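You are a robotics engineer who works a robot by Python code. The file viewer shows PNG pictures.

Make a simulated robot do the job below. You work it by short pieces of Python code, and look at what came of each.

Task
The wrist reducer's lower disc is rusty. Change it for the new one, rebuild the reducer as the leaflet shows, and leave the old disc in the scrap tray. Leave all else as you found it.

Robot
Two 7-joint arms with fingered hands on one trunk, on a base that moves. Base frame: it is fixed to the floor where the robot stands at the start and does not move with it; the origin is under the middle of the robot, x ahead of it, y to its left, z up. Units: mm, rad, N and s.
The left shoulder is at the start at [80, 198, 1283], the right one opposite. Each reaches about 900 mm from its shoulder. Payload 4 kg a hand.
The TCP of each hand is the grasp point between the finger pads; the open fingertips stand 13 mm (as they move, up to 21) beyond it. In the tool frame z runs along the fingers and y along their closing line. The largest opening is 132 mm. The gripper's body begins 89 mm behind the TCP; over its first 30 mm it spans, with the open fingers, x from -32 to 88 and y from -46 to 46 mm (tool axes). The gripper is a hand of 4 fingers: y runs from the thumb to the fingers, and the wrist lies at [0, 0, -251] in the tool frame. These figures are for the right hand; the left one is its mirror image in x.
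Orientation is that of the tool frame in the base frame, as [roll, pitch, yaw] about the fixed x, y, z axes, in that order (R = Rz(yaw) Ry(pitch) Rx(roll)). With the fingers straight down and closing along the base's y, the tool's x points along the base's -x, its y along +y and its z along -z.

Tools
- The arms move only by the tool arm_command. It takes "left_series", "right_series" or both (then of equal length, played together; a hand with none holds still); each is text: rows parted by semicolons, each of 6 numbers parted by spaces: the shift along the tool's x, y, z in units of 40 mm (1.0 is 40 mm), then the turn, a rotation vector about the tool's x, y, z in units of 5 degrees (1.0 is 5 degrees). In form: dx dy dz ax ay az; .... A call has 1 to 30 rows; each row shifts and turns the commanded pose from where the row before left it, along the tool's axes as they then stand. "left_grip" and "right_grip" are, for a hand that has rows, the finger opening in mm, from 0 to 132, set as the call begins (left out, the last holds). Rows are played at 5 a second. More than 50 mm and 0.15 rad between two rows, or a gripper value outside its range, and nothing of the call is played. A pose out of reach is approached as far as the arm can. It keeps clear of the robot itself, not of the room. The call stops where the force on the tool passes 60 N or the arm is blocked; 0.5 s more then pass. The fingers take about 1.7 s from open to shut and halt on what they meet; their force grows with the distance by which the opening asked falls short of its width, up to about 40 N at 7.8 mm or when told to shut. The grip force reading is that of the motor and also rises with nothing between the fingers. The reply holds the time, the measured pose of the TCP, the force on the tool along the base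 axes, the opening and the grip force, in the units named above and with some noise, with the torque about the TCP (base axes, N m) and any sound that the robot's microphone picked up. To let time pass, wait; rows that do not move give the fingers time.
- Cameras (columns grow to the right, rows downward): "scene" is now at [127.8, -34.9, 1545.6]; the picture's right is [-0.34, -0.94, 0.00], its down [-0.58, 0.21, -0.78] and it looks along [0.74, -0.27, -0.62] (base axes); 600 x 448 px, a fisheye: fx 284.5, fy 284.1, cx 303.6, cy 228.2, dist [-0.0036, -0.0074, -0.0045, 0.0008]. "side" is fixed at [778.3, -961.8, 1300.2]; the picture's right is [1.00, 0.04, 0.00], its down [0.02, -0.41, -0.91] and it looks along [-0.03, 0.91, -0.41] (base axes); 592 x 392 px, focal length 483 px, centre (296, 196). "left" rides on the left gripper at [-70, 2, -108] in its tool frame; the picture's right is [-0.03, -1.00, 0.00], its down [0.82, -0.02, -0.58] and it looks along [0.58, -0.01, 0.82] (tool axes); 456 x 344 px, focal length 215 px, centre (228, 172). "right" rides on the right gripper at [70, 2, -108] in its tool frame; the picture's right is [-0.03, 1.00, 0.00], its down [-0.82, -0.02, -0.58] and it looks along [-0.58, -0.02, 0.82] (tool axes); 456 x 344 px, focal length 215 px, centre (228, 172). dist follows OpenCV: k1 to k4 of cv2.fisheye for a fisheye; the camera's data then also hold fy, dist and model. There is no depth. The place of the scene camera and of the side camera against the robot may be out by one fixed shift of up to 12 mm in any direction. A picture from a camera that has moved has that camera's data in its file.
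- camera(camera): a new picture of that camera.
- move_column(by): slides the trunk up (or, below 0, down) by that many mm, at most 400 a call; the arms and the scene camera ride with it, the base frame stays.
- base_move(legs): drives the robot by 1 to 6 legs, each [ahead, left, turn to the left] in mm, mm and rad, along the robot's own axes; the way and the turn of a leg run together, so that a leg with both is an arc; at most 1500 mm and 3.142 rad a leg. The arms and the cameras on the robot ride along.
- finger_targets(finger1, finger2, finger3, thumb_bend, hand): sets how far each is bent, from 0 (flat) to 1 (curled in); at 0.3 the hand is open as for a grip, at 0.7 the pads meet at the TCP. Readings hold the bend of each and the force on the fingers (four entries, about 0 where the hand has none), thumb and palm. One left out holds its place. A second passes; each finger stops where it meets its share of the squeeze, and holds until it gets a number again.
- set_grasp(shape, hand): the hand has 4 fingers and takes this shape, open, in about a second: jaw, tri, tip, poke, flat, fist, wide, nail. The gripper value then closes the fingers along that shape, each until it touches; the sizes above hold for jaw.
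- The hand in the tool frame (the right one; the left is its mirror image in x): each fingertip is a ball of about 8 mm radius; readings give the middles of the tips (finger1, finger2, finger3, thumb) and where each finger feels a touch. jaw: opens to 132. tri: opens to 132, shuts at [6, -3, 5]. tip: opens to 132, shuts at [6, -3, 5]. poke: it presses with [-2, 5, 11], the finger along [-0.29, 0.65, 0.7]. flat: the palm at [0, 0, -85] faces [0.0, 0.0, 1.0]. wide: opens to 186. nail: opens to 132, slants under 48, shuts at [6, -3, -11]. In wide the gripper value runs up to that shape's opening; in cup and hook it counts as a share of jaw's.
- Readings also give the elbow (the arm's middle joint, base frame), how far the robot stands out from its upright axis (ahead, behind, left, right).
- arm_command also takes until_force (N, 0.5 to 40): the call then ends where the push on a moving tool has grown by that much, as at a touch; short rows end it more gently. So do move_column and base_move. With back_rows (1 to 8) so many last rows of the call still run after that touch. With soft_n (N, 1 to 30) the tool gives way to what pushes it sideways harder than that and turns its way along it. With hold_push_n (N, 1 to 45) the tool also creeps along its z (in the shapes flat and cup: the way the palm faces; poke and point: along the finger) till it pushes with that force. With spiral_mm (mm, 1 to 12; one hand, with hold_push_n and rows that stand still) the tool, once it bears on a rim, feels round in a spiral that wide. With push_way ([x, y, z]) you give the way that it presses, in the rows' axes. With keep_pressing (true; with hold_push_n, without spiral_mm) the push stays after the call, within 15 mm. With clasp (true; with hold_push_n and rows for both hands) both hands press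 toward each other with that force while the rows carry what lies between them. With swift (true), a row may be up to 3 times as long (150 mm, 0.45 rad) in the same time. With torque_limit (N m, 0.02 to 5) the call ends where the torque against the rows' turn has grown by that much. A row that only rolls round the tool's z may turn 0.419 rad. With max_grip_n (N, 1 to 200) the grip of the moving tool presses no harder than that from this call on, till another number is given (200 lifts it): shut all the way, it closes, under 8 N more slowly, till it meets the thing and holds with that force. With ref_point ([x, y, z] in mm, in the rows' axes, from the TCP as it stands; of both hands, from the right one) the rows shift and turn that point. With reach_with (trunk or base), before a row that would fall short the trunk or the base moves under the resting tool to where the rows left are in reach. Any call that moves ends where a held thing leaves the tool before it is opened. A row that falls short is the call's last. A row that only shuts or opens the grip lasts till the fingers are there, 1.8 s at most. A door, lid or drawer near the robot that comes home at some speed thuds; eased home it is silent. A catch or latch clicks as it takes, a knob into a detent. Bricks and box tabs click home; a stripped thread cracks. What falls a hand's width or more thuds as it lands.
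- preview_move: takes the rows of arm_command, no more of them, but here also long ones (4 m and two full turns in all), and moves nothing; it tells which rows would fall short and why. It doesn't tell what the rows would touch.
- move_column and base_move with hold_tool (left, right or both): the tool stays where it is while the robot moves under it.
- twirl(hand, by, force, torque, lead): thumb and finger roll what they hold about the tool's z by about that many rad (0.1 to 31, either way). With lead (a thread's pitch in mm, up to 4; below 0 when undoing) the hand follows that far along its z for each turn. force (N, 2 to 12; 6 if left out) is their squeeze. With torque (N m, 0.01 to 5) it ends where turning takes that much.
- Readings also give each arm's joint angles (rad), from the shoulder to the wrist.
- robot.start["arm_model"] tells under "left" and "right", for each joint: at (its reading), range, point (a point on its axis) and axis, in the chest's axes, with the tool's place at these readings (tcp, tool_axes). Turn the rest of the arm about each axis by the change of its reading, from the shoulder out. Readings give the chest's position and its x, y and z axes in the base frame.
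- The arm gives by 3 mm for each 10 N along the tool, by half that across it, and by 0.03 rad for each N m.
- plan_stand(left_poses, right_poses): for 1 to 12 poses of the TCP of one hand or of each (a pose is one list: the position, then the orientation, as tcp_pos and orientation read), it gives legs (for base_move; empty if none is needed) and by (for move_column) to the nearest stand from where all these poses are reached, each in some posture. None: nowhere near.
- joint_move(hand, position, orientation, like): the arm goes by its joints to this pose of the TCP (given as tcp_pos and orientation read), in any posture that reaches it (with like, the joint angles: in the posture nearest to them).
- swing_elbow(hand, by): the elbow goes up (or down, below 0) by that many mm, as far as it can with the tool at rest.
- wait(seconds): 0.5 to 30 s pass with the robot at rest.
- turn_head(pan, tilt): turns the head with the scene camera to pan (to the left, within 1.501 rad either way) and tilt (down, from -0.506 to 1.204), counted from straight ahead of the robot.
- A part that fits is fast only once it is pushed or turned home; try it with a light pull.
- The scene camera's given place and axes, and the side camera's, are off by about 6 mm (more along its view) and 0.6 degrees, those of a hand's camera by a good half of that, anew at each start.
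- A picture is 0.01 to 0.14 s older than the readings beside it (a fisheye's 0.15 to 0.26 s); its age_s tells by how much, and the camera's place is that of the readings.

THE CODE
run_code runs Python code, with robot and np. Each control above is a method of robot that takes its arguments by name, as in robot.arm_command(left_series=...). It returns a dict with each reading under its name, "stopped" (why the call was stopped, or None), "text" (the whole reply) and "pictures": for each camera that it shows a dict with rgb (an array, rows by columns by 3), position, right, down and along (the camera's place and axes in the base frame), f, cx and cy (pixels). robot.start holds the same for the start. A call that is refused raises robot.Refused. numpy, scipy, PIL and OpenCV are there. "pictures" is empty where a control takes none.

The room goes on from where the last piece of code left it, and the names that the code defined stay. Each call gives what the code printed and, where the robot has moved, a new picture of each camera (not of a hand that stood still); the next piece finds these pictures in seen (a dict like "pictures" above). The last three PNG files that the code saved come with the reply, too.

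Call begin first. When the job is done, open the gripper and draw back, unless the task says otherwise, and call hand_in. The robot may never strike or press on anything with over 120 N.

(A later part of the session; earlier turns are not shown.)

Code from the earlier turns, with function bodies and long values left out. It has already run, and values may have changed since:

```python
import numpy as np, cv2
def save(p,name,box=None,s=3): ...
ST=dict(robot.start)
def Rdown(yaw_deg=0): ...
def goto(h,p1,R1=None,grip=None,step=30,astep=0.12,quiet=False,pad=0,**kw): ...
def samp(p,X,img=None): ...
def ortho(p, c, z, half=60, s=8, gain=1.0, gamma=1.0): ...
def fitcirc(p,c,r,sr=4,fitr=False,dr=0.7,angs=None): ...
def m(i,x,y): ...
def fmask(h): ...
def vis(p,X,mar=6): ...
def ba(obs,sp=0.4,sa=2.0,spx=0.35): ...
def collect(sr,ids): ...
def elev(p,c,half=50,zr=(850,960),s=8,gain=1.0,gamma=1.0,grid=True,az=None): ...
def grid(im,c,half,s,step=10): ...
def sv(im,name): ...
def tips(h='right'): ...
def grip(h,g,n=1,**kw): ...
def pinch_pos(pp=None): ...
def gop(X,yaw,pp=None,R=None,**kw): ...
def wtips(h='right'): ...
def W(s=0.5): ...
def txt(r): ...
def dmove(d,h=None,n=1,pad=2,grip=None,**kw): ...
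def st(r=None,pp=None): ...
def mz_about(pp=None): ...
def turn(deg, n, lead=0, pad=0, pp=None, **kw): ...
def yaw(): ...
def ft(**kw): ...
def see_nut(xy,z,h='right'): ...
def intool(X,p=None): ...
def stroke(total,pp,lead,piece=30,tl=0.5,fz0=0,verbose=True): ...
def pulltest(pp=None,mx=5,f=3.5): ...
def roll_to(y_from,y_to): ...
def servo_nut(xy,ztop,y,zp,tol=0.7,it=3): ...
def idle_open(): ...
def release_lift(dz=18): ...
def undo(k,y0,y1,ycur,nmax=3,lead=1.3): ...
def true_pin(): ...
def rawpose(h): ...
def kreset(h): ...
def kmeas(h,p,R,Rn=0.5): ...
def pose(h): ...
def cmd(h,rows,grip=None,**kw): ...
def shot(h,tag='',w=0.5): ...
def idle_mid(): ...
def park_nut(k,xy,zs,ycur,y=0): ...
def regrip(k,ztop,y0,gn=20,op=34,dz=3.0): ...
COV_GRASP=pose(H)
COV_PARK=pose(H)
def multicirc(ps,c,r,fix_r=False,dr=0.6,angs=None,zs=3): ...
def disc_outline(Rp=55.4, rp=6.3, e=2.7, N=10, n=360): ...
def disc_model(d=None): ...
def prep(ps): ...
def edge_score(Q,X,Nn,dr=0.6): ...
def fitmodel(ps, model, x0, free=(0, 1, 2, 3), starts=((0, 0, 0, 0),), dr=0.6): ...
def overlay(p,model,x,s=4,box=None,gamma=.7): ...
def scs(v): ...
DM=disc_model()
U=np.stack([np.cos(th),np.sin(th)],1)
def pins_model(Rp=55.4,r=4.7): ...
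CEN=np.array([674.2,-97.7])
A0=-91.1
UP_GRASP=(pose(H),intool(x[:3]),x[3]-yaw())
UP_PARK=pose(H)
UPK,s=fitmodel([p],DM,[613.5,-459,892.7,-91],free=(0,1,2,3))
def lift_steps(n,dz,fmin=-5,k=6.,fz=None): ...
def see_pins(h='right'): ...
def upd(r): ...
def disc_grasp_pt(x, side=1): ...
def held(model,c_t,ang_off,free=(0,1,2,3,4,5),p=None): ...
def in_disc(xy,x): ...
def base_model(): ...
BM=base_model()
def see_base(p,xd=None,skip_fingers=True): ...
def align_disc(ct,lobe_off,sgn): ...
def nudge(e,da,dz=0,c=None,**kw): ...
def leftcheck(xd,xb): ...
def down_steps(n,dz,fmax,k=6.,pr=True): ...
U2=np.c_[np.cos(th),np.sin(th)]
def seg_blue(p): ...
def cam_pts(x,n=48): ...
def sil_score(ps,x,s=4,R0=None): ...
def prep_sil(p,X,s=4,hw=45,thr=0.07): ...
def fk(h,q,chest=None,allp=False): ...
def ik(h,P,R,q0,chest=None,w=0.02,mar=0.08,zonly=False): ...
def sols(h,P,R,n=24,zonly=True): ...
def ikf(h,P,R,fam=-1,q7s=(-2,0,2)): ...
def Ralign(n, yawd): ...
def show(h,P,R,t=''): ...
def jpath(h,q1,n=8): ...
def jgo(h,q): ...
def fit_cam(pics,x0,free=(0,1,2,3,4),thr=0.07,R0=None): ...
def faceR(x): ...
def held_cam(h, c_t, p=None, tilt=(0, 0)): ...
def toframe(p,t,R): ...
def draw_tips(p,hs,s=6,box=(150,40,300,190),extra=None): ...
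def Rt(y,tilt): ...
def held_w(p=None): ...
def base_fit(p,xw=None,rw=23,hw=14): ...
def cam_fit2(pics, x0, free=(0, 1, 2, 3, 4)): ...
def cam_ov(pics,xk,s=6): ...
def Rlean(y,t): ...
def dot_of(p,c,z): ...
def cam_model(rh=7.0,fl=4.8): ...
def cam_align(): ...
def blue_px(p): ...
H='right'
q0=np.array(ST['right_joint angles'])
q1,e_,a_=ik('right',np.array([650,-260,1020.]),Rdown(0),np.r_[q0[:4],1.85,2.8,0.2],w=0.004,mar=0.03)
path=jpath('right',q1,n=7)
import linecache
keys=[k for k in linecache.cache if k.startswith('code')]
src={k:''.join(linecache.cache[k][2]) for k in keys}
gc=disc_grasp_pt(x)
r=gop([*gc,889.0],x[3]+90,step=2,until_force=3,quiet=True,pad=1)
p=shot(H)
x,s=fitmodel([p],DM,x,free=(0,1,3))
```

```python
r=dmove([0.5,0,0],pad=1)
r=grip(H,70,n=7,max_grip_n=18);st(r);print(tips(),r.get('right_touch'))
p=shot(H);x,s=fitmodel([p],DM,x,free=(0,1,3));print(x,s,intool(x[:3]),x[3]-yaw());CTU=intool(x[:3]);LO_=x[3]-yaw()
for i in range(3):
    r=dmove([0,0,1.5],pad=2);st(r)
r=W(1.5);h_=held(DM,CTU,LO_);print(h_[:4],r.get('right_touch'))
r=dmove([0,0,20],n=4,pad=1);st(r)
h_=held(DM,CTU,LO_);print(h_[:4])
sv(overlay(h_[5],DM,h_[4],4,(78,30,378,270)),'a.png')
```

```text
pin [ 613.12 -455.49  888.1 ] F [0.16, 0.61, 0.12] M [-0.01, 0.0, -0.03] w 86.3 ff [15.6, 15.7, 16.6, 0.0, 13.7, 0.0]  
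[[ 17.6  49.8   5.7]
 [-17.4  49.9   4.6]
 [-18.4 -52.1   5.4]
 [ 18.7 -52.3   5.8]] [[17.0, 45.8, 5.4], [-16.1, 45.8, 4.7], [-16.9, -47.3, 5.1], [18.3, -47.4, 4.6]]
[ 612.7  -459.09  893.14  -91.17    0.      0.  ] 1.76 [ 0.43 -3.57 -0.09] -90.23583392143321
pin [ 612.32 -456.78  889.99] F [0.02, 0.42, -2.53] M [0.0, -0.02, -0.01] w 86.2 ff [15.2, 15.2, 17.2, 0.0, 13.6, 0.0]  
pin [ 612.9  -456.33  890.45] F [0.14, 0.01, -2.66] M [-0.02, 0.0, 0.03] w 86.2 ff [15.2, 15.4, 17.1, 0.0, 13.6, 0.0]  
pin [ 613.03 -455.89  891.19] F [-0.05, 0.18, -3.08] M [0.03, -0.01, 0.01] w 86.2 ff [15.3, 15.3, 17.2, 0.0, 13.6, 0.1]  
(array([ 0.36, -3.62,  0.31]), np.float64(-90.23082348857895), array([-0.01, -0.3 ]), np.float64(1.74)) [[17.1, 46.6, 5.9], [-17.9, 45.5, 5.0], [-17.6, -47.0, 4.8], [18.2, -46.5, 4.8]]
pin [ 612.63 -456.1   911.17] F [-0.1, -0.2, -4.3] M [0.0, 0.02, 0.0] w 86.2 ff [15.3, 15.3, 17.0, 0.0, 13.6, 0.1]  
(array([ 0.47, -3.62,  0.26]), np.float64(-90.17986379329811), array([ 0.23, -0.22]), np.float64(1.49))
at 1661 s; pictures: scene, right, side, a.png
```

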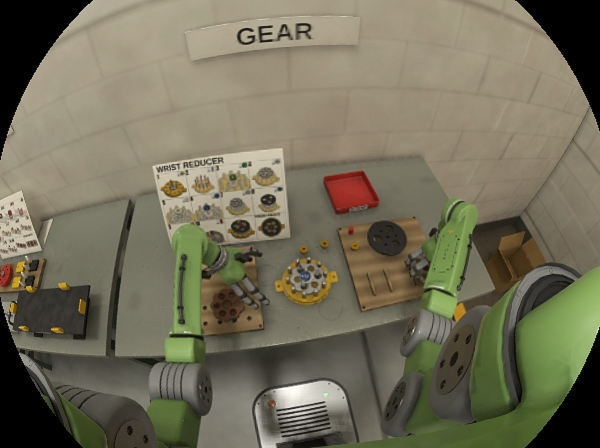

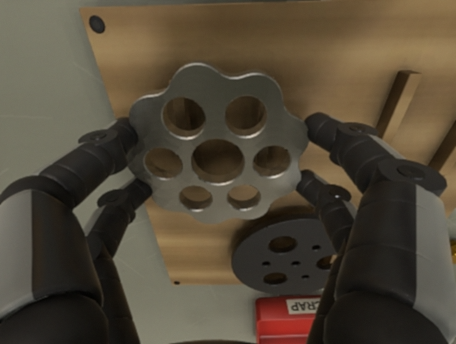

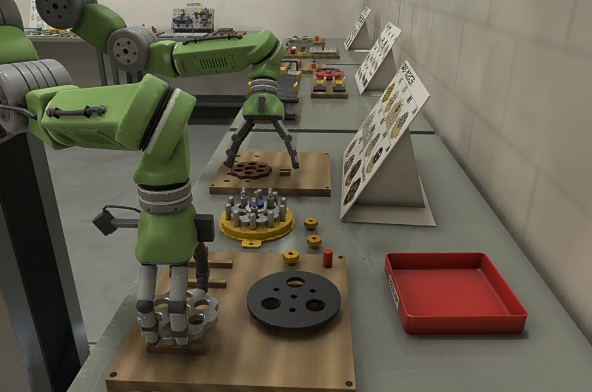

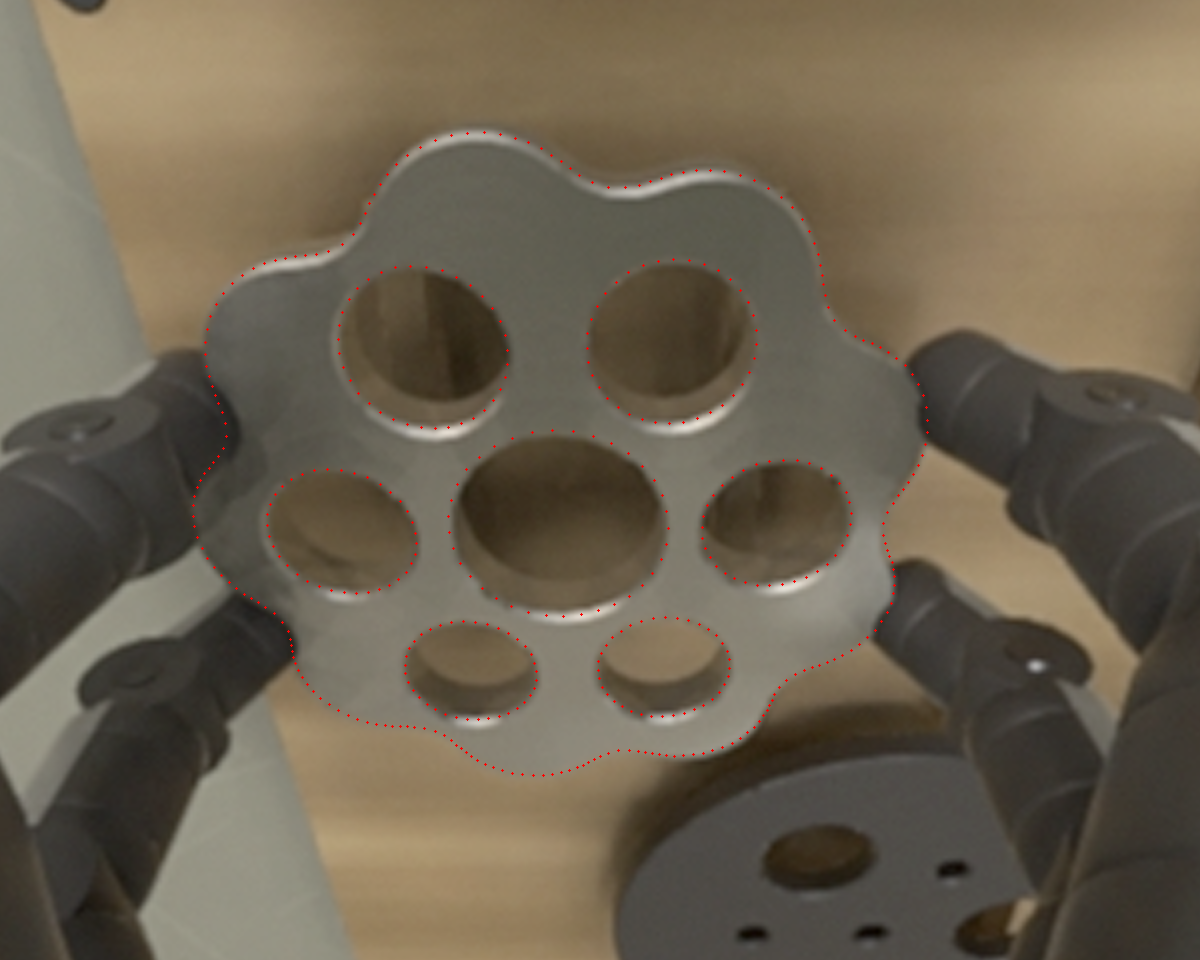

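```python
CTU=h_[0];LO_=h_[1]
yd=A0-LO_;tg=CEN+[0.05,2.7]
r=gop([613,-455,958],yd,pp=CTU,quiet=True,step=15)
r=gop([*tg,958],yd,pp=CTU,quiet=True,step=20);r=gop([*tg,943],yd,pp=CTU,quiet=True,pad=2,step=8,until_force=4);st(r)
e,da,xd,xb,M,p=align_disc(CTU,LO_,-1)
for i in range(2):
    if np.linalg.norm(e)<0.5 and abs(da)<0.4:break
    r=nudge(e*0.85,da*0.7,0,c=xd)
    e,da,xd,xb,M,p=align_disc(CTU,LO_,-1)
assert np.linalg.norm(e)<1.2
r=down_steps(12,2.0,-1.0)
e,da,xd,xb,M,p=align_disc(CTU,LO_,-1)
sv(overlay(p,M,xb,4,(78,20,378,260)),'a.png')
pl=shot('left');sv(elev(pl,CEN+[0,50],70,(870,950),s=8,gamma=.7),'b.png')
```

```text
pin [675.5  -91.43 938.55] F [0.18, 0.12, -3.93] M [0.04, -0.03, -0.01] w 86.0 ff [15.6, 15.5, 17.5, 0.0, 14.2, 0.0]  
disc [675.67 -95.46 942.42 -90.78   0.47  -0.72] 1.56 base [672.15 -98.03 905.2  -91.36] 1.55 169 err [-3.45  0.13] -0.58
disc [673.55 -95.   942.2  -91.14   0.14  -0.38] 1.52 base [672.78 -97.99 905.2  -91.49] 1.47 188 err [-0.7  -0.28] -0.36
disc [672.99 -95.31 942.11 -91.36   0.28  -0.51] 1.54 base [673.08 -97.42 905.2  -90.34] 1.43 187 err [0.1  0.59] 1.02
pin [672.67 -91.38 936.34] F [-0.03, -0.05, -3.93] M [0.03, 0.01, 0.02] w 85.6 ff [15.5, 15.4, 17.5, 0.0, 14.2, 0.1]  
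pin [672.66 -91.63 934.43] F [-0.04, -0.26, -3.68] M [-0.01, -0.01, 0.0] w 85.6 ff [15.6, 15.5, 17.7, 0.0, 14.0, 0.0]  
pin [672.81 -91.66 932.33] F [-0.03, -0.05, -3.96] M [0.05, 0.02, -0.03] w 85.6 ff [15.5, 15.3, 17.5, 0.0, 14.2, 0.1]  
pin [672.97 -91.49 930.17] F [0.35, 0.22, -3.64] M [0.03, -0.02, -0.02] w 85.6 ff [15.5, 15.4, 17.5, 0.0, 14.2, 0.0]  
pin [672.83 -91.54 928.17] F [-0.23, 0.21, -4.19] M [0.02, -0.02, 0.0] w 85.6 ff [15.5, 15.5, 17.5, 0.1, 14.0, 0.0]  
pin [672.84 -91.47 926.11] F [-0.09, 0.34, -4.2] M [0.04, 0.01, -0.02] w 85.6 ff [15.6, 15.5, 17.6, 0.0, 14.1, 0.0]  
pin [672.71 -91.49 924.28] F [-0.03, -0.27, -4.06] M [0.06, 0.0, -0.03] w 85.6 ff [15.6, 15.4, 17.5, 0.0, 14.2, 0.0]  
pin [672.59 -91.48 922.3 ] F [0.27, -0.06, -4.06] M [0.0, 0.03, -0.01] w 85.6 ff [15.5, 15.5, 17.5, 0.1, 14.1, 0.1]  
pin [672.67 -91.55 920.15] F [0.05, 0.4, -4.56] M [0.05, 0.0, 0.04] w 85.6 ff [15.4, 15.4, 17.5, 0.0, 14.3, 0.0]  
pin [672.86 -91.68 918.16] F [-0.04, 0.13, -4.35] M [-0.01, -0.01, 0.03] w 85.6 ff [15.5, 15.4, 17.5, 0.0, 14.2, 0.0]  
pin [672.73 -91.45 915.92] F [-0.45, -0.34, -3.95] M [0.05, 0.02, 0.0] w 85.6 ff [15.6, 15.5, 17.4, 0.0, 14.2, 0.1]  
pin [672.67 -91.18 914.21] F [0.27, 0.27, -3.72] M [0.03, -0.01, 0.0] w 85.6 ff [15.5, 15.4, 17.5, 0.1, 14.2, 0.0]  
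disc [672.91 -95.25 918.04 -91.49   0.21  -0.6 ] 1.71 base [673.71 -97.67 905.2  -91.32] 1.78 165 err [0.86 0.28] 0.16
at 1684 s; pictures: scene, right, side, a.png, b.png
```

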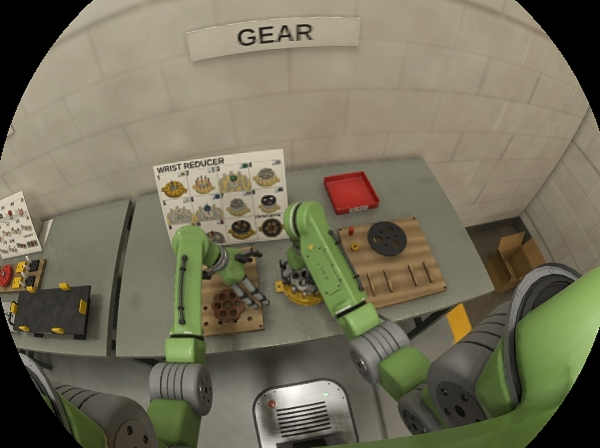

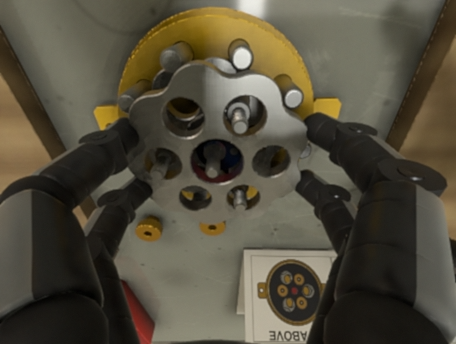

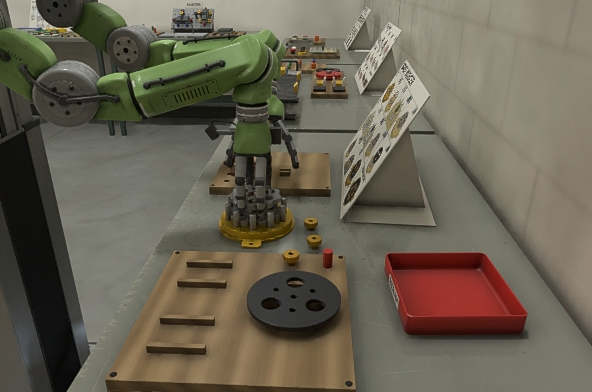

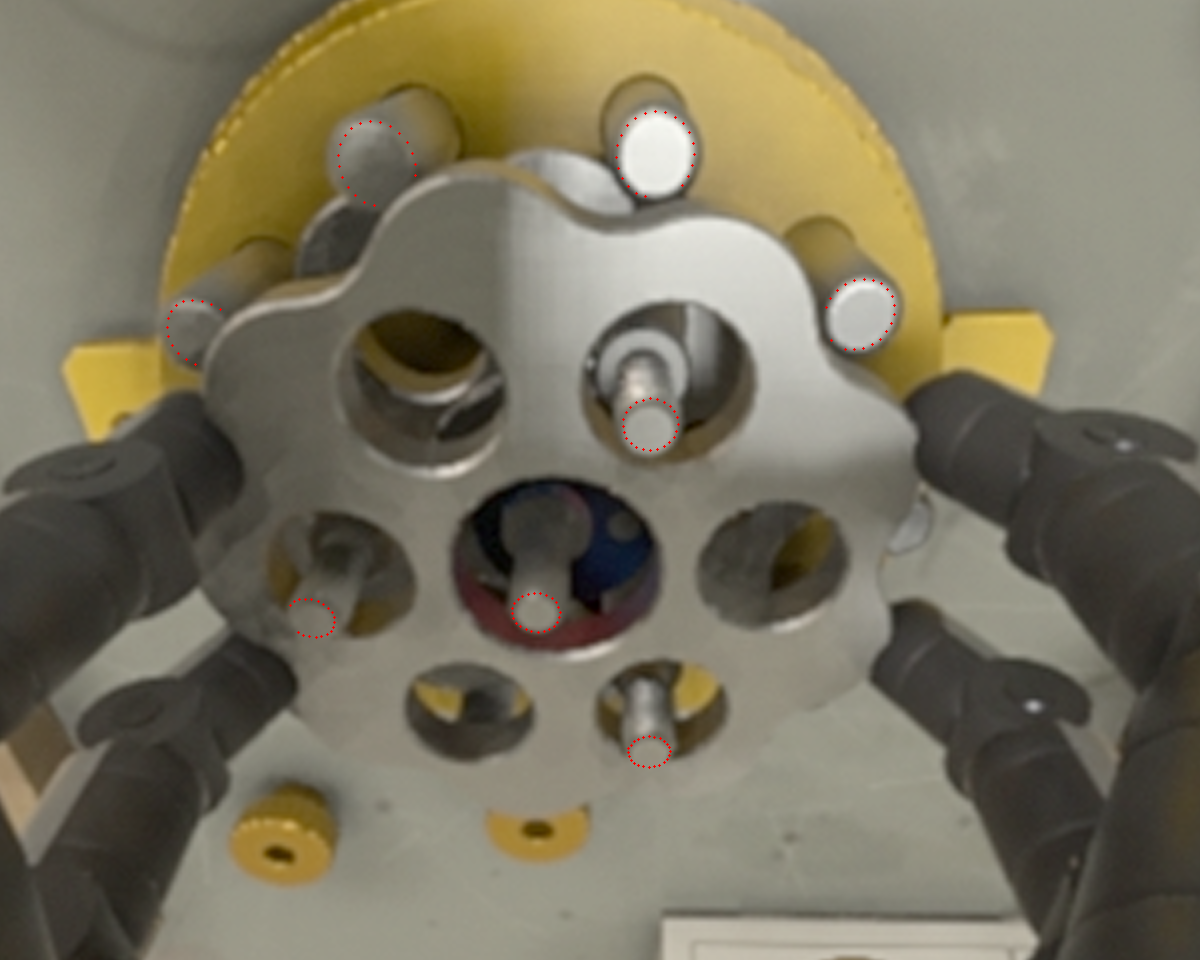

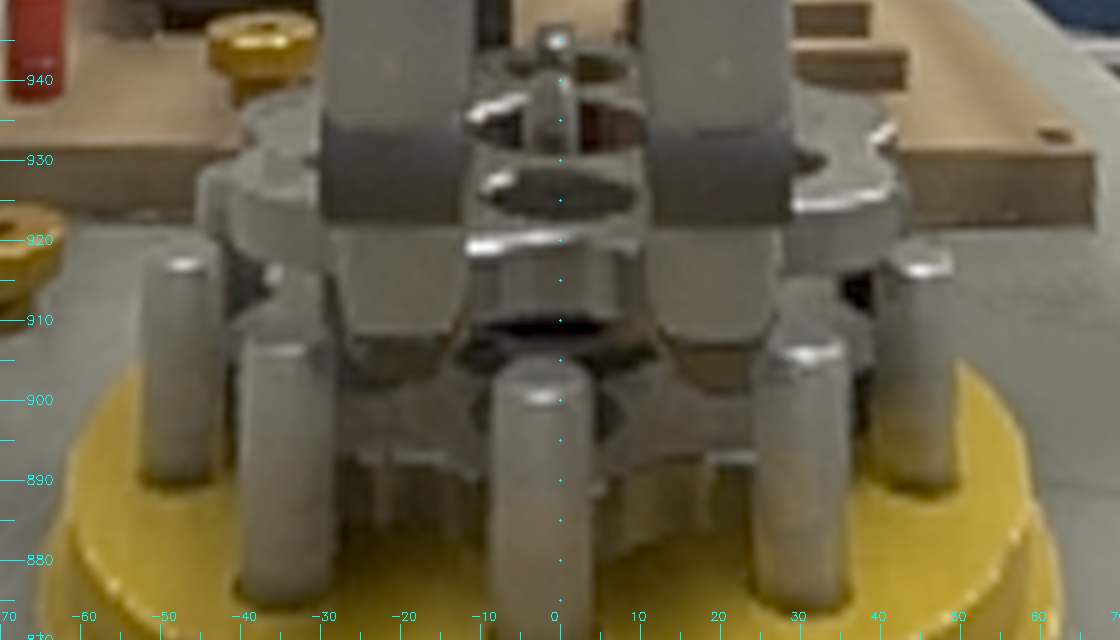

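```python
r=nudge(np.array([1.1,0.2]),da*0.6,0,c=xd)
e,da,xd,xb,M,p=align_disc(CTU,LO_,-1)
if np.linalg.norm(e)>0.5: r=nudge(e*0.7,0,0,c=xd)
r=down_steps(18,1.1,1.0)
e,da,xd,xb,M,p=align_disc(CTU,LO_,-1)
save(p,'a.png',(78,20,378,260),4)
pl=shot('left');sv(elev(pl,CEN+[0,50],70,(860,940),s=8,gamma=.7),'b.png')
```

```text
disc [673.35 -95.3  918.45 -91.43   0.63  -0.62] 1.7 base [673.58 -97.54 905.2  -91.2 ] 1.89 172 err [0.28 0.46] 0.23
pin [673.65 -90.97 913.16] F [0.1, -0.19, -4.05] M [0.04, 0.03, 0.03] w 85.6 ff [15.5, 15.3, 17.5, 0.1, 14.2, 0.0]  
pin [673.68 -91.07 911.96] F [-0.29, -0.42, -4.22] M [0.01, 0.0, 0.02] w 85.6 ff [15.5, 15.4, 17.5, 0.1, 14.1, 0.0]  
pin [673.59 -91.12 910.74] F [0.05, 0.22, -3.57] M [0.01, 0.0, 0.02] w 85.6 ff [15.5, 15.4, 17.5, 0.1, 14.2, 0.0]  
pin [673.55 -91.27 909.6 ] F [-0.11, 0.12, -3.72] M [0.04, 0.01, -0.01] w 85.6 ff [15.6, 15.4, 17.5, 0.0, 14.2, 0.0]  
pin [673.55 -91.27 908.5 ] F [0.35, -0.03, -4.06] M [0.01, 0.02, -0.01] w 85.6 ff [15.5, 15.3, 17.4, 0.0, 14.2, 0.0]  
pin [673.52 -91.14 907.51] F [0.39, 0.26, -3.71] M [0.02, -0.02, -0.03] w 85.6 ff [15.5, 15.4, 17.5, 0.0, 14.2, 0.1]  
pin [673.58 -90.92 906.6 ] F [0.43, -0.04, -2.79] M [-0.01, 0.0, 0.02] w 82.3 ff [14.4, 14.5, 16.5, 0.0, 12.3, 0.0]  
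pin [673.8  -90.94 905.61] F [0.09, 0.04, -4.12] M [0.02, 0.0, 0.0] w 82.5 ff [14.5, 14.5, 16.6, 0.1, 12.3, 0.0]  
pin [673.88 -90.87 904.54] F [-0.1, -0.28, -3.94] M [0.02, 0.02, 0.01] w 82.5 ff [14.4, 14.5, 16.6, 0.0, 12.3, 0.0]  
pin [674.05 -90.86 903.45] F [1.24, -0.14, -3.57] M [0.04, -0.02, 0.01] w 82.4 ff [14.4, 14.7, 16.5, 0.1, 12.3, 0.1]  
pin [674.29 -90.84 902.58] F [0.56, -0.39, -3.84] M [0.0, -0.02, -0.01] w 82.4 ff [14.4, 14.5, 16.7, 0.1, 12.4, 0.1]  
pin [674.32 -90.85 901.69] F [0.99, 0.6, -3.53] M [0.03, 0.01, 0.01] w 81.6 ff [14.5, 14.6, 15.4, 0.0, 11.9, 0.0]  
pin [674.42 -90.92 900.61] F [0.58, 0.95, -3.37] M [0.02, -0.02, -0.01] w 81.3 ff [14.8, 14.7, 15.3, 0.0, 12.1, 0.0]  
pin [674.46 -90.83 899.33] F [0.15, 0.18, -3.92] M [0.05, -0.02, -0.01] w 81.3 ff [14.4, 14.6, 15.5, 0.0, 12.3, 0.1]  
pin [674.44 -90.92 898.18] F [0.1, 0.03, -3.48] M [0.01, -0.03, 0.0] w 81.3 ff [14.5, 14.5, 15.4, 0.0, 12.5, 0.1]  
pin [674.44 -90.92 897.08] F [-0.17, 0.52, -2.24] M [-0.05, 0.01, -0.01] w 81.2 ff [14.5, 14.5, 15.6, 0.1, 12.6, 0.0]  
pin [674.44 -90.92 895.98] F [-0.54, -0.09, 1.14] M [-0.07, 0.01, 0.02] w 81.2 ff [14.7, 14.5, 15.8, 0.1, 12.6, 0.0]  
disc [673.72 -95.41 902.27 -91.39   0.46  -0.28] 1.68 base [673.25 -97.68 905.2  -91.01] 1.5 248 err [-0.42  0.44] 0.38
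at 1699 s; pictures: scene, right, side, a.png, b.png
```

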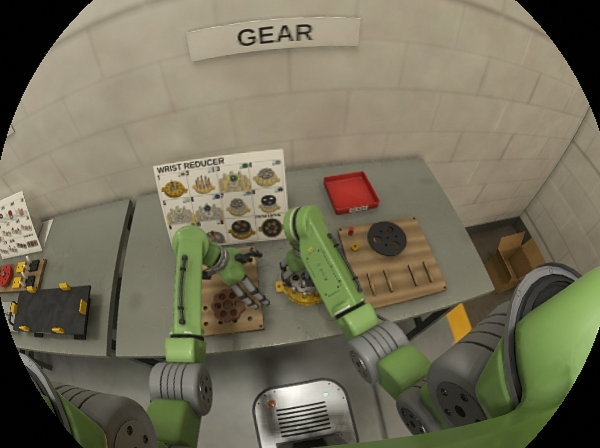

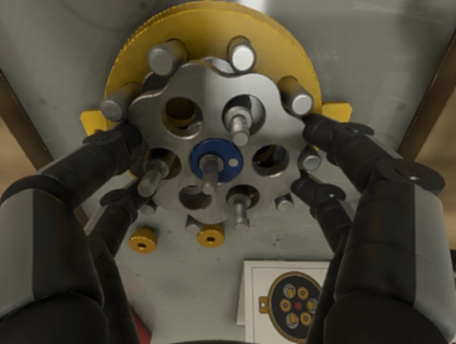

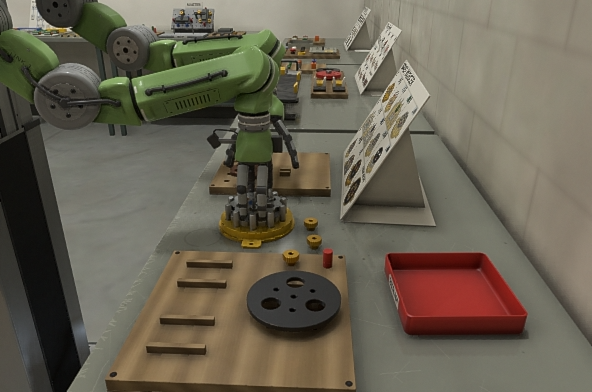

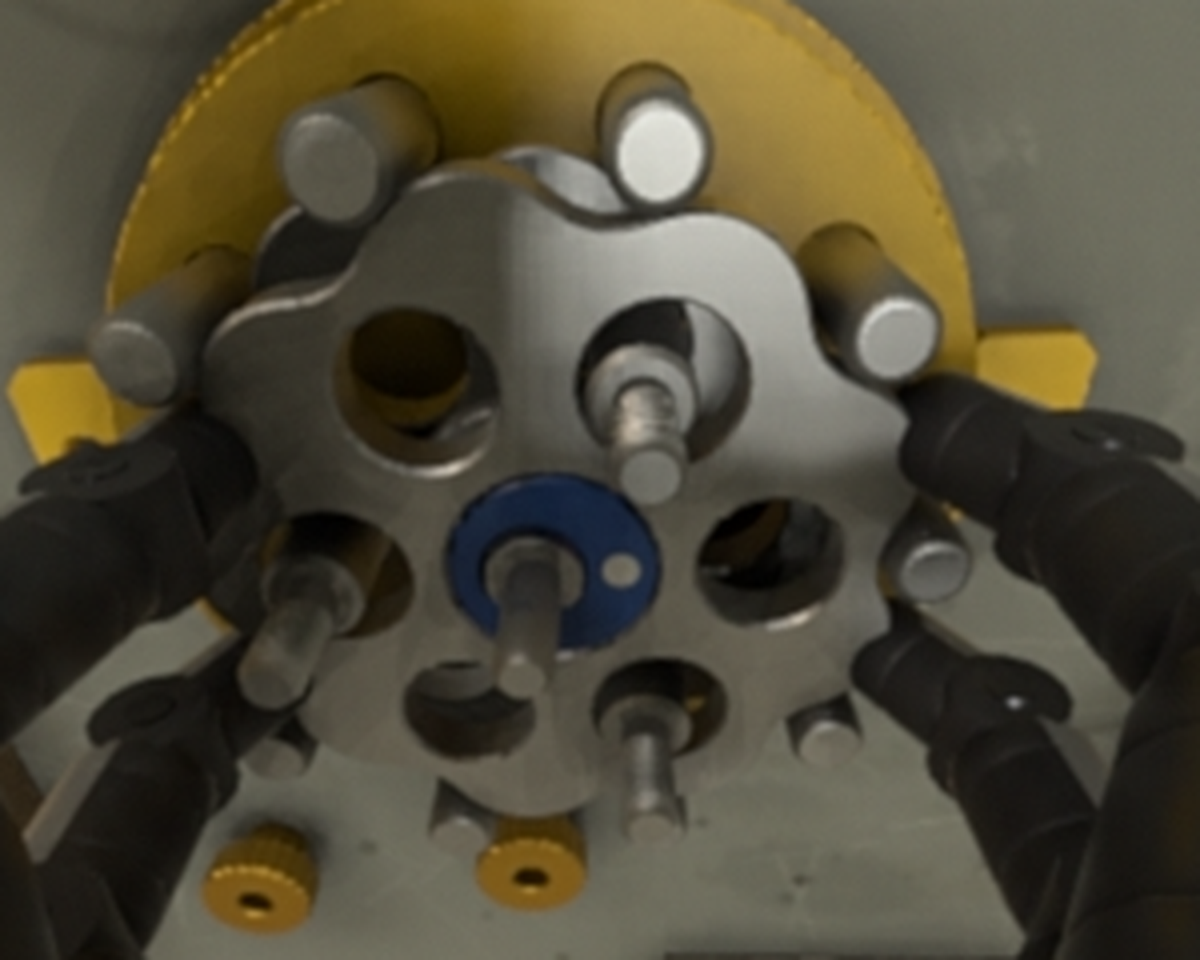

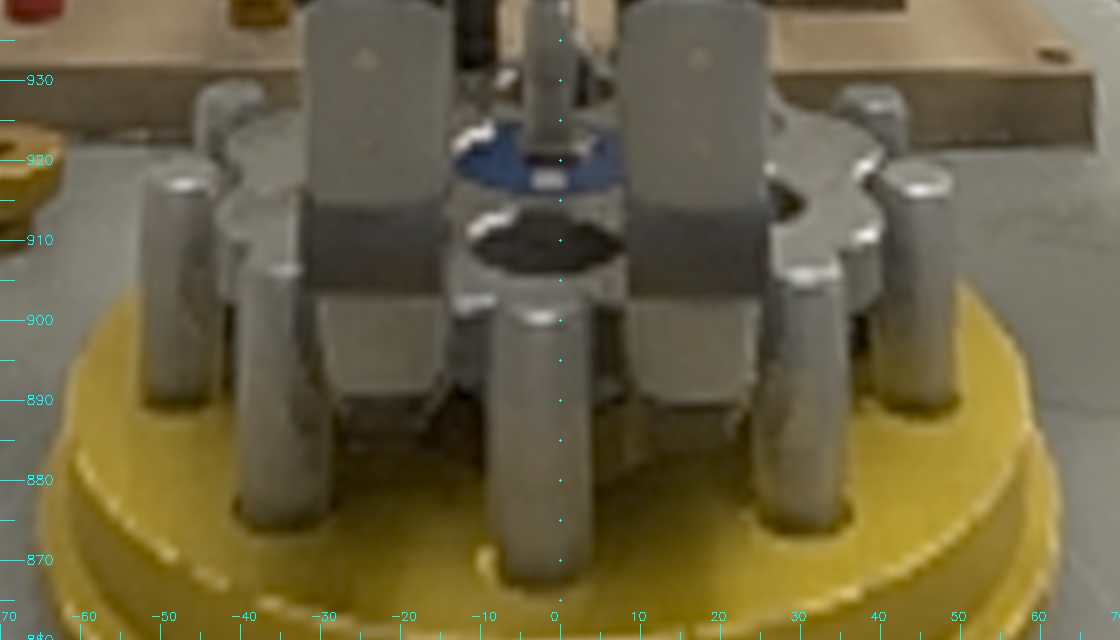

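```python
r=dmove([0,0,0.6]);st(r)
r=grip(H,103,n=8);st(r);print(tips())
for i in range(3):
    r=dmove([0,0,8],n=3,pad=1,until_force=5);st(r)
    if r['stopped']:break
r=dmove([0,0,30],n=3,pad=1);st(r)
p1=shot(H);gop([705,-97,950],-1,quiet=True,pad=1);p2=shot(H);gop([640,-97,950],-1,quiet=True,pad=1);p3=shot(H)
print('disc',fitmodel([p1,p2,p3],DM,[674,-95.2,901.7,-91],free=(0,1,2,3,4,5)));print('base',fitmodel([p1,p2,p3],BM,[*CEN,905.2,A0]))
sv(ortho(p1,CEN,901.7,half=75,s=5,gamma=.8),'a.png')
pl=shot('left');sv(elev(pl,CEN,75,(850,940),s=8,gamma=.7),'b.png')
```

```text
pin [674.18 -89.69 897.6 ] F [2.37, 0.29, -0.76] M [-0.02, -0.01, 0.02] w 80.5 ff [13.9, 14.3, 14.9, 0.0, 12.8, 0.0]  
pin [674.18 -89.69 897.6 ] F [0.17, 0.05, -0.57] M [-0.02, 0.01, -0.02] w 103.7 ff [0.0, 0.0, 0.0, 0.0, 0.0, 0.0]  
[[ 17.5  60.5   5.3]
 [-17.8  59.7   6.1]
 [-18.3 -59.8   5.7]
 [ 19.  -58.6   5.8]]
pin [674.14 -90.22 904.47] F [-0.2, -0.1, -0.1] M [0.0, 0.0, -0.01] w 103.7 ff [0.1, 0.1, 0.0, 0.0, 0.0, 0.0]  
pin [674.05 -90.36 912.45] F [0.3, 0.2, 0.8] M [-0.03, 0.01, 0.0] w 103.7 ff [0.0, 0.0, 0.0, 0.0, 0.0, 0.0]  
pin [674.15 -90.64 920.55] F [0.6, -0.1, 0.9] M [0.0, 0.03, 0.03] w 103.7 ff [0.1, 0.0, 0.0, 0.0, 0.0, 0.0]  
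pin [673.99 -90.7  950.67] F [0.6, -0.2, 0.8] M [0.03, -0.01, 0.01] w 103.7 ff [0.0, 0.0, 0.0, 0.1, 0.0, 0.1]  
disc (array([673.72, -94.64, 902.59, -90.59,  -0.08,  -0.02]), np.float64(1.79))
base (array([673.26, -97.37, 906.6 , -90.92,   0.  ,   0.  ]), np.float64(1.44))
at 1712 s; pictures: scene, right, side, a.png, b.png
```

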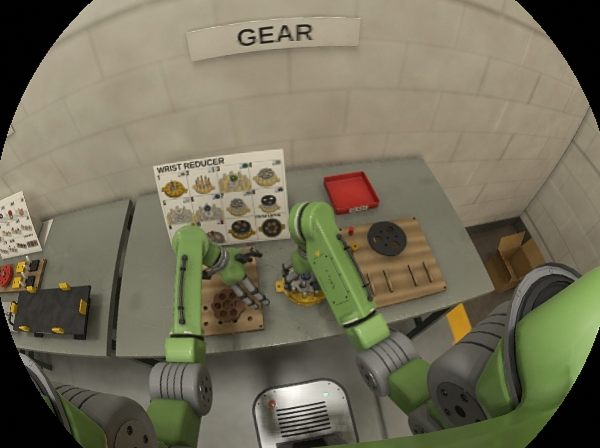

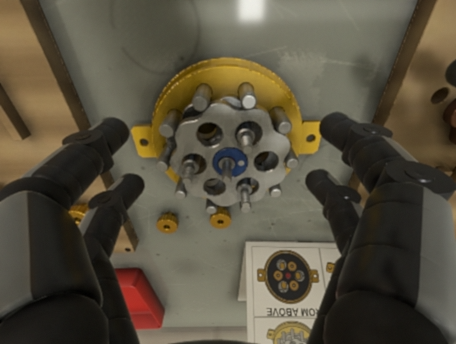

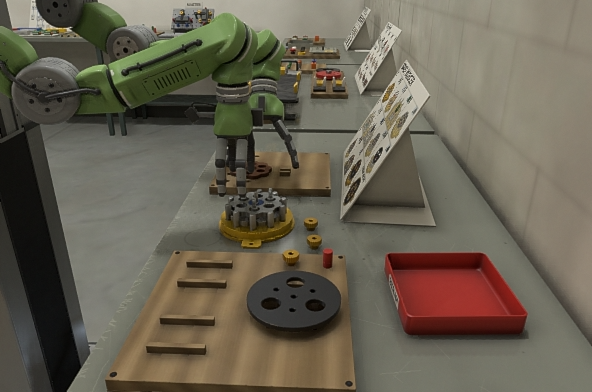

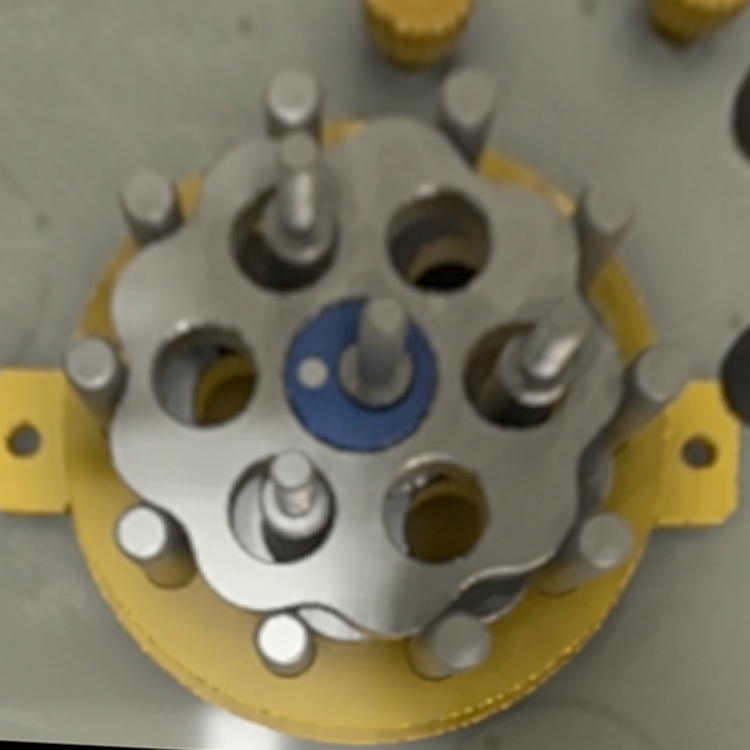

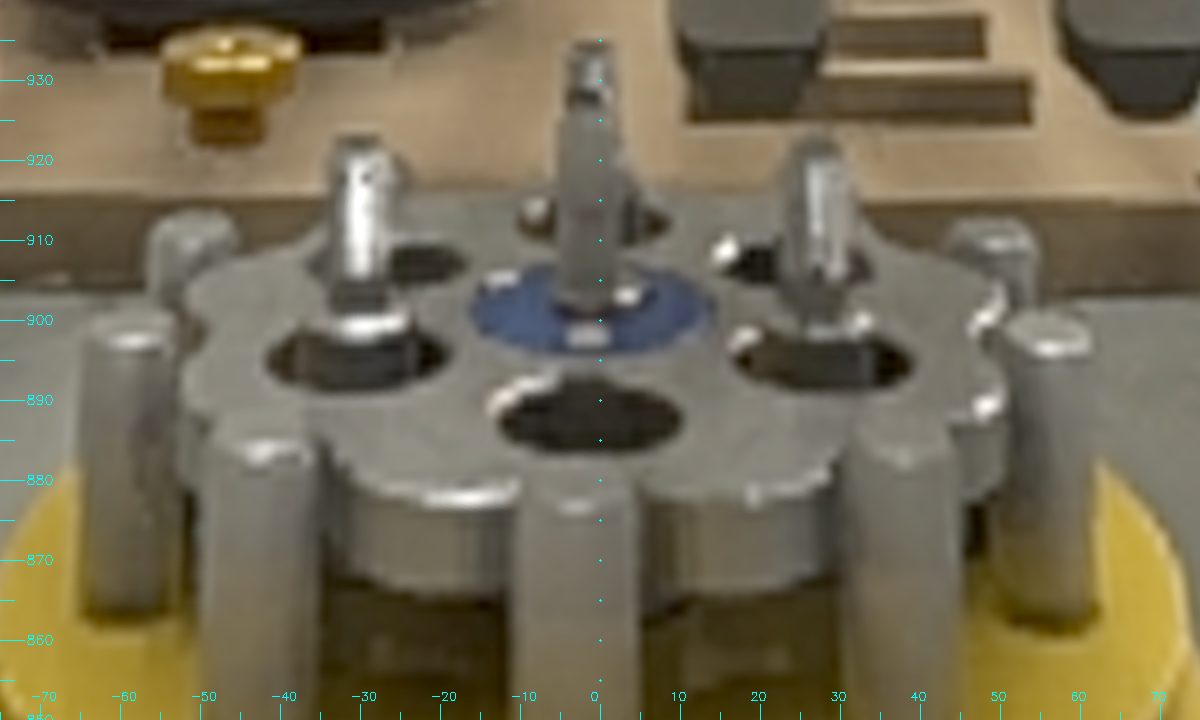

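```python
print(COV_PARK[0],COV_GRASP[0])
goto(H,[660,-250,985],Rdown(0),quiet=True)
upd(robot.set_grasp(shape='wide',hand='right'))
gop([759,-389,965],0,grip=148,quiet=True,pad=3)
pv=[]
for P_ in ([790,-389,935],[740,-389,935],[759,-389,915]):
    gop(P_,0,quiet=True,pad=1);pv.append(shot(H))
xc_,s=multicirc(pv,[758.5,-388.7,891],67.5);print(xc_,s)
for k in range(3):
    a=np.radians(A0+120*k);print('stud hole',multicirc(pv,[xc_[0]+31*np.cos(a),xc_[1]+31*np.sin(a),xc_[2]],4.6,zs=0))
    a=np.radians(A0+60+120*k);print('window',multicirc(pv,[xc_[0]+38*np.cos(a),xc_[1]+38*np.sin(a),xc_[2]],13,zs=0))
print('centre',multicirc(pv,xc_[:3],4.6,zs=0))
sv(grid(ortho(pv[-1],xc_[:2],xc_[2],half=80,s=6,gamma=.5),0,80,6),'a.png');print(tips())
```

```text
[ 759.7 -389.   892.9] [673.83 -96.89 915.79]
[ 758.25 -388.77  892.8    66.82] 1.34
stud hole (array([ 757.63, -419.57,  891.26,    3.84]), np.float64(1.46))
window (array([ 789.98, -407.93,  890.6 ,   13.63]), np.float64(1.38))
stud hole (array([ 785.61, -374.38,  892.1 ,    3.84]), np.float64(1.54))
window (array([ 759.34, -353.37,  892.26,   13.68]), np.float64(1.24))
stud hole (array([ 732.47, -372.56,  890.3 ,    4.2 ]), np.float64(1.5))
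window (array([ 727.2 , -406.08,  890.36,   13.82]), np.float64(1.29))
centre (array([ 757.91, -389.08,  892.79,    4.1 ]), np.float64(1.48))
[[ 18.9  82.    1. ]
 [-17.9  82.5   1.4]
 [-17.6 -82.5   2. ]
 [ 18.3 -82.2   1.5]]
at 1722 s; pictures: scene, right, side, a.png
```

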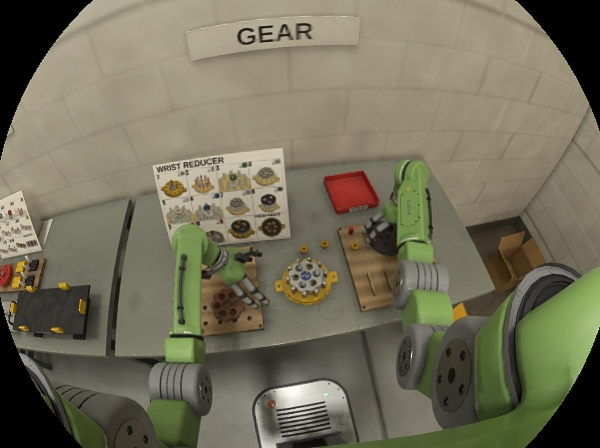

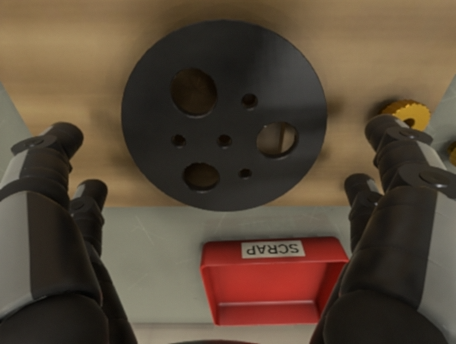

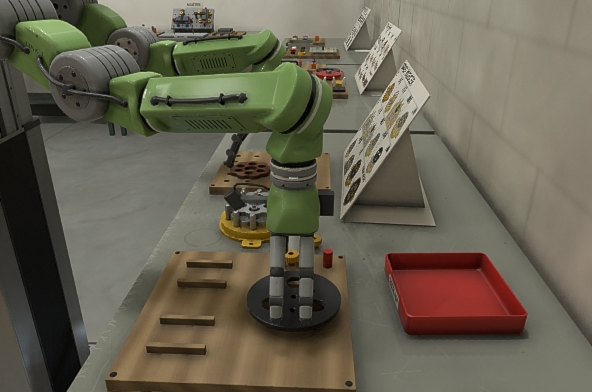

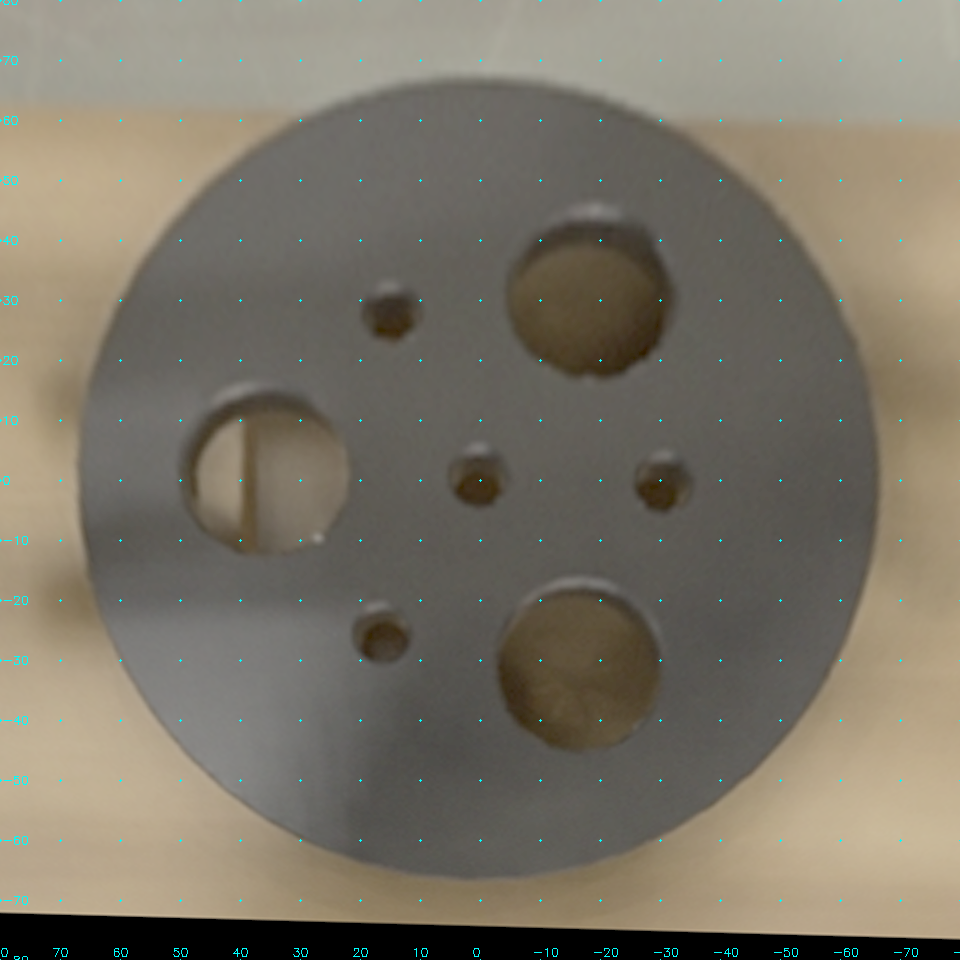

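```python
def cover_model():
    P=[U2*66.9,U*4.4];N=[U2,U]
    for k in range(3):
        a=k*2*np.pi/3;P.append(U*4.4+31*np.array([np.cos(a),np.sin(a)]));N.append(U)
        a+=np.pi/3;P.append(U2[::2]*13.8+36*np.array([np.cos(a),np.sin(a)]));N.append(U2[::2])
    return np.vstack(P),np.vstack(N)
COVM=cover_model()
x,s=fitmodel(pv,COVM,[758.3,-388.8,891.7,A0]);print(x,s)
r=gop([x[0],x[1],x[2]-1.0-5],0,step=3,until_force=3,quiet=True,pad=1);st(r)
p=shot(H);x,s=fitmodel([p],COVM,x,free=(0,1,3));print(x,s,intool(x[:3]))
e=x[:2]-pinch_pos()[:2]
if np.abs(e).max()>0.7: r=dmove([e[0],e[1],0]);st(r)
r=grip(H,100,n=8,max_grip_n=20);st(r);print(tips(),r.get('right_touch'))
p=shot(H);x,s=fitmodel([p],COVM,x,free=(0,1,3));print(x,s,intool(x[:3]),x[3]-yaw());CTC=intool(x[:3]);LC=x[3]-yaw()
for i in range(3):
    r=dmove([0,0,1.5],pad=2);st(r)
r=W(1.5);h_=held(COVM,CTC,LC);print(h_[:4],r.get('right_touch'))
sv(overlay(h_[5],COVM,h_[4],4,(58,10,398,270),gamma=.5),'a.png')
```

```text
[ 758.41 -388.95  892.1   -91.67    0.      0.  ] 1.34
pin [ 758.66 -389.1   885.91] F [-0.3, -0.4, -0.1] M [-0.01, -0.02, 0.03] w 145.0 ff [0.0, 0.0, 0.0, 0.0, 0.1, 0.0]  
[ 757.17 -388.28  892.1   -91.79    0.      0.  ] 1.48 [ 1.57  1.   -1.11]
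pin [ 757.24 -388.1   886.13] F [-0.1, 0.07, -0.05] M [-0.04, -0.04, 0.02] w 145.0 ff [0.1, 0.0, 0.1, 0.1, 0.0, 0.0]  
pin [ 757.25 -387.94  886.28] F [0.29, 0.26, 0.67] M [0.06, 0.0, 0.05] w 125.6 ff [18.7, 18.5, 22.1, 0.0, 14.2, 0.0]  
[[ 17.7  69.3   5.9]
 [-17.8  68.7   6. ]
 [-18.1 -72.3   5.3]
 [ 18.9 -72.4   4.7]] [[16.9, 64.3, 4.4], [-17.1, 65.6, 4.0], [-17.3, -66.8, 2.4], [18.4, -66.1, 1.5]]
[ 757.25 -389.4   892.1   -91.95    0.      0.  ] 1.46 [ 0.11 -1.26 -0.72] -91.95830134748145
pin [ 757.19 -387.91  887.32] F [0.06, 0.38, -1.01] M [0.07, 0.08, 0.0] w 125.6 ff [18.8, 18.6, 22.4, 0.1, 14.3, 0.0]  
pin [ 757.47 -388.82  887.98] F [-0.16, 0.49, -2.19] M [-0.03, -0.01, 0.0] w 125.6 ff [18.7, 18.5, 22.3, 0.0, 14.5, 0.0]  
pin [ 757.33 -388.66  889.9 ] F [-0.29, -0.16, -2.41] M [0.0, 0.0, -0.02] w 125.6 ff [18.7, 18.6, 22.6, 0.0, 14.4, 0.0]  
(array([-0.33, -0.95,  0.21]), np.float64(-91.94477609025736), array([-0.47, -0.54]), np.float64(1.51)) [[16.6, 64.3, 3.4], [-17.1, 65.1, 4.8], [-17.2, -67.0, 2.2], [17.8, -66.9, 3.7]]
at 1733 s; pictures: scene, right, side, a.png
```

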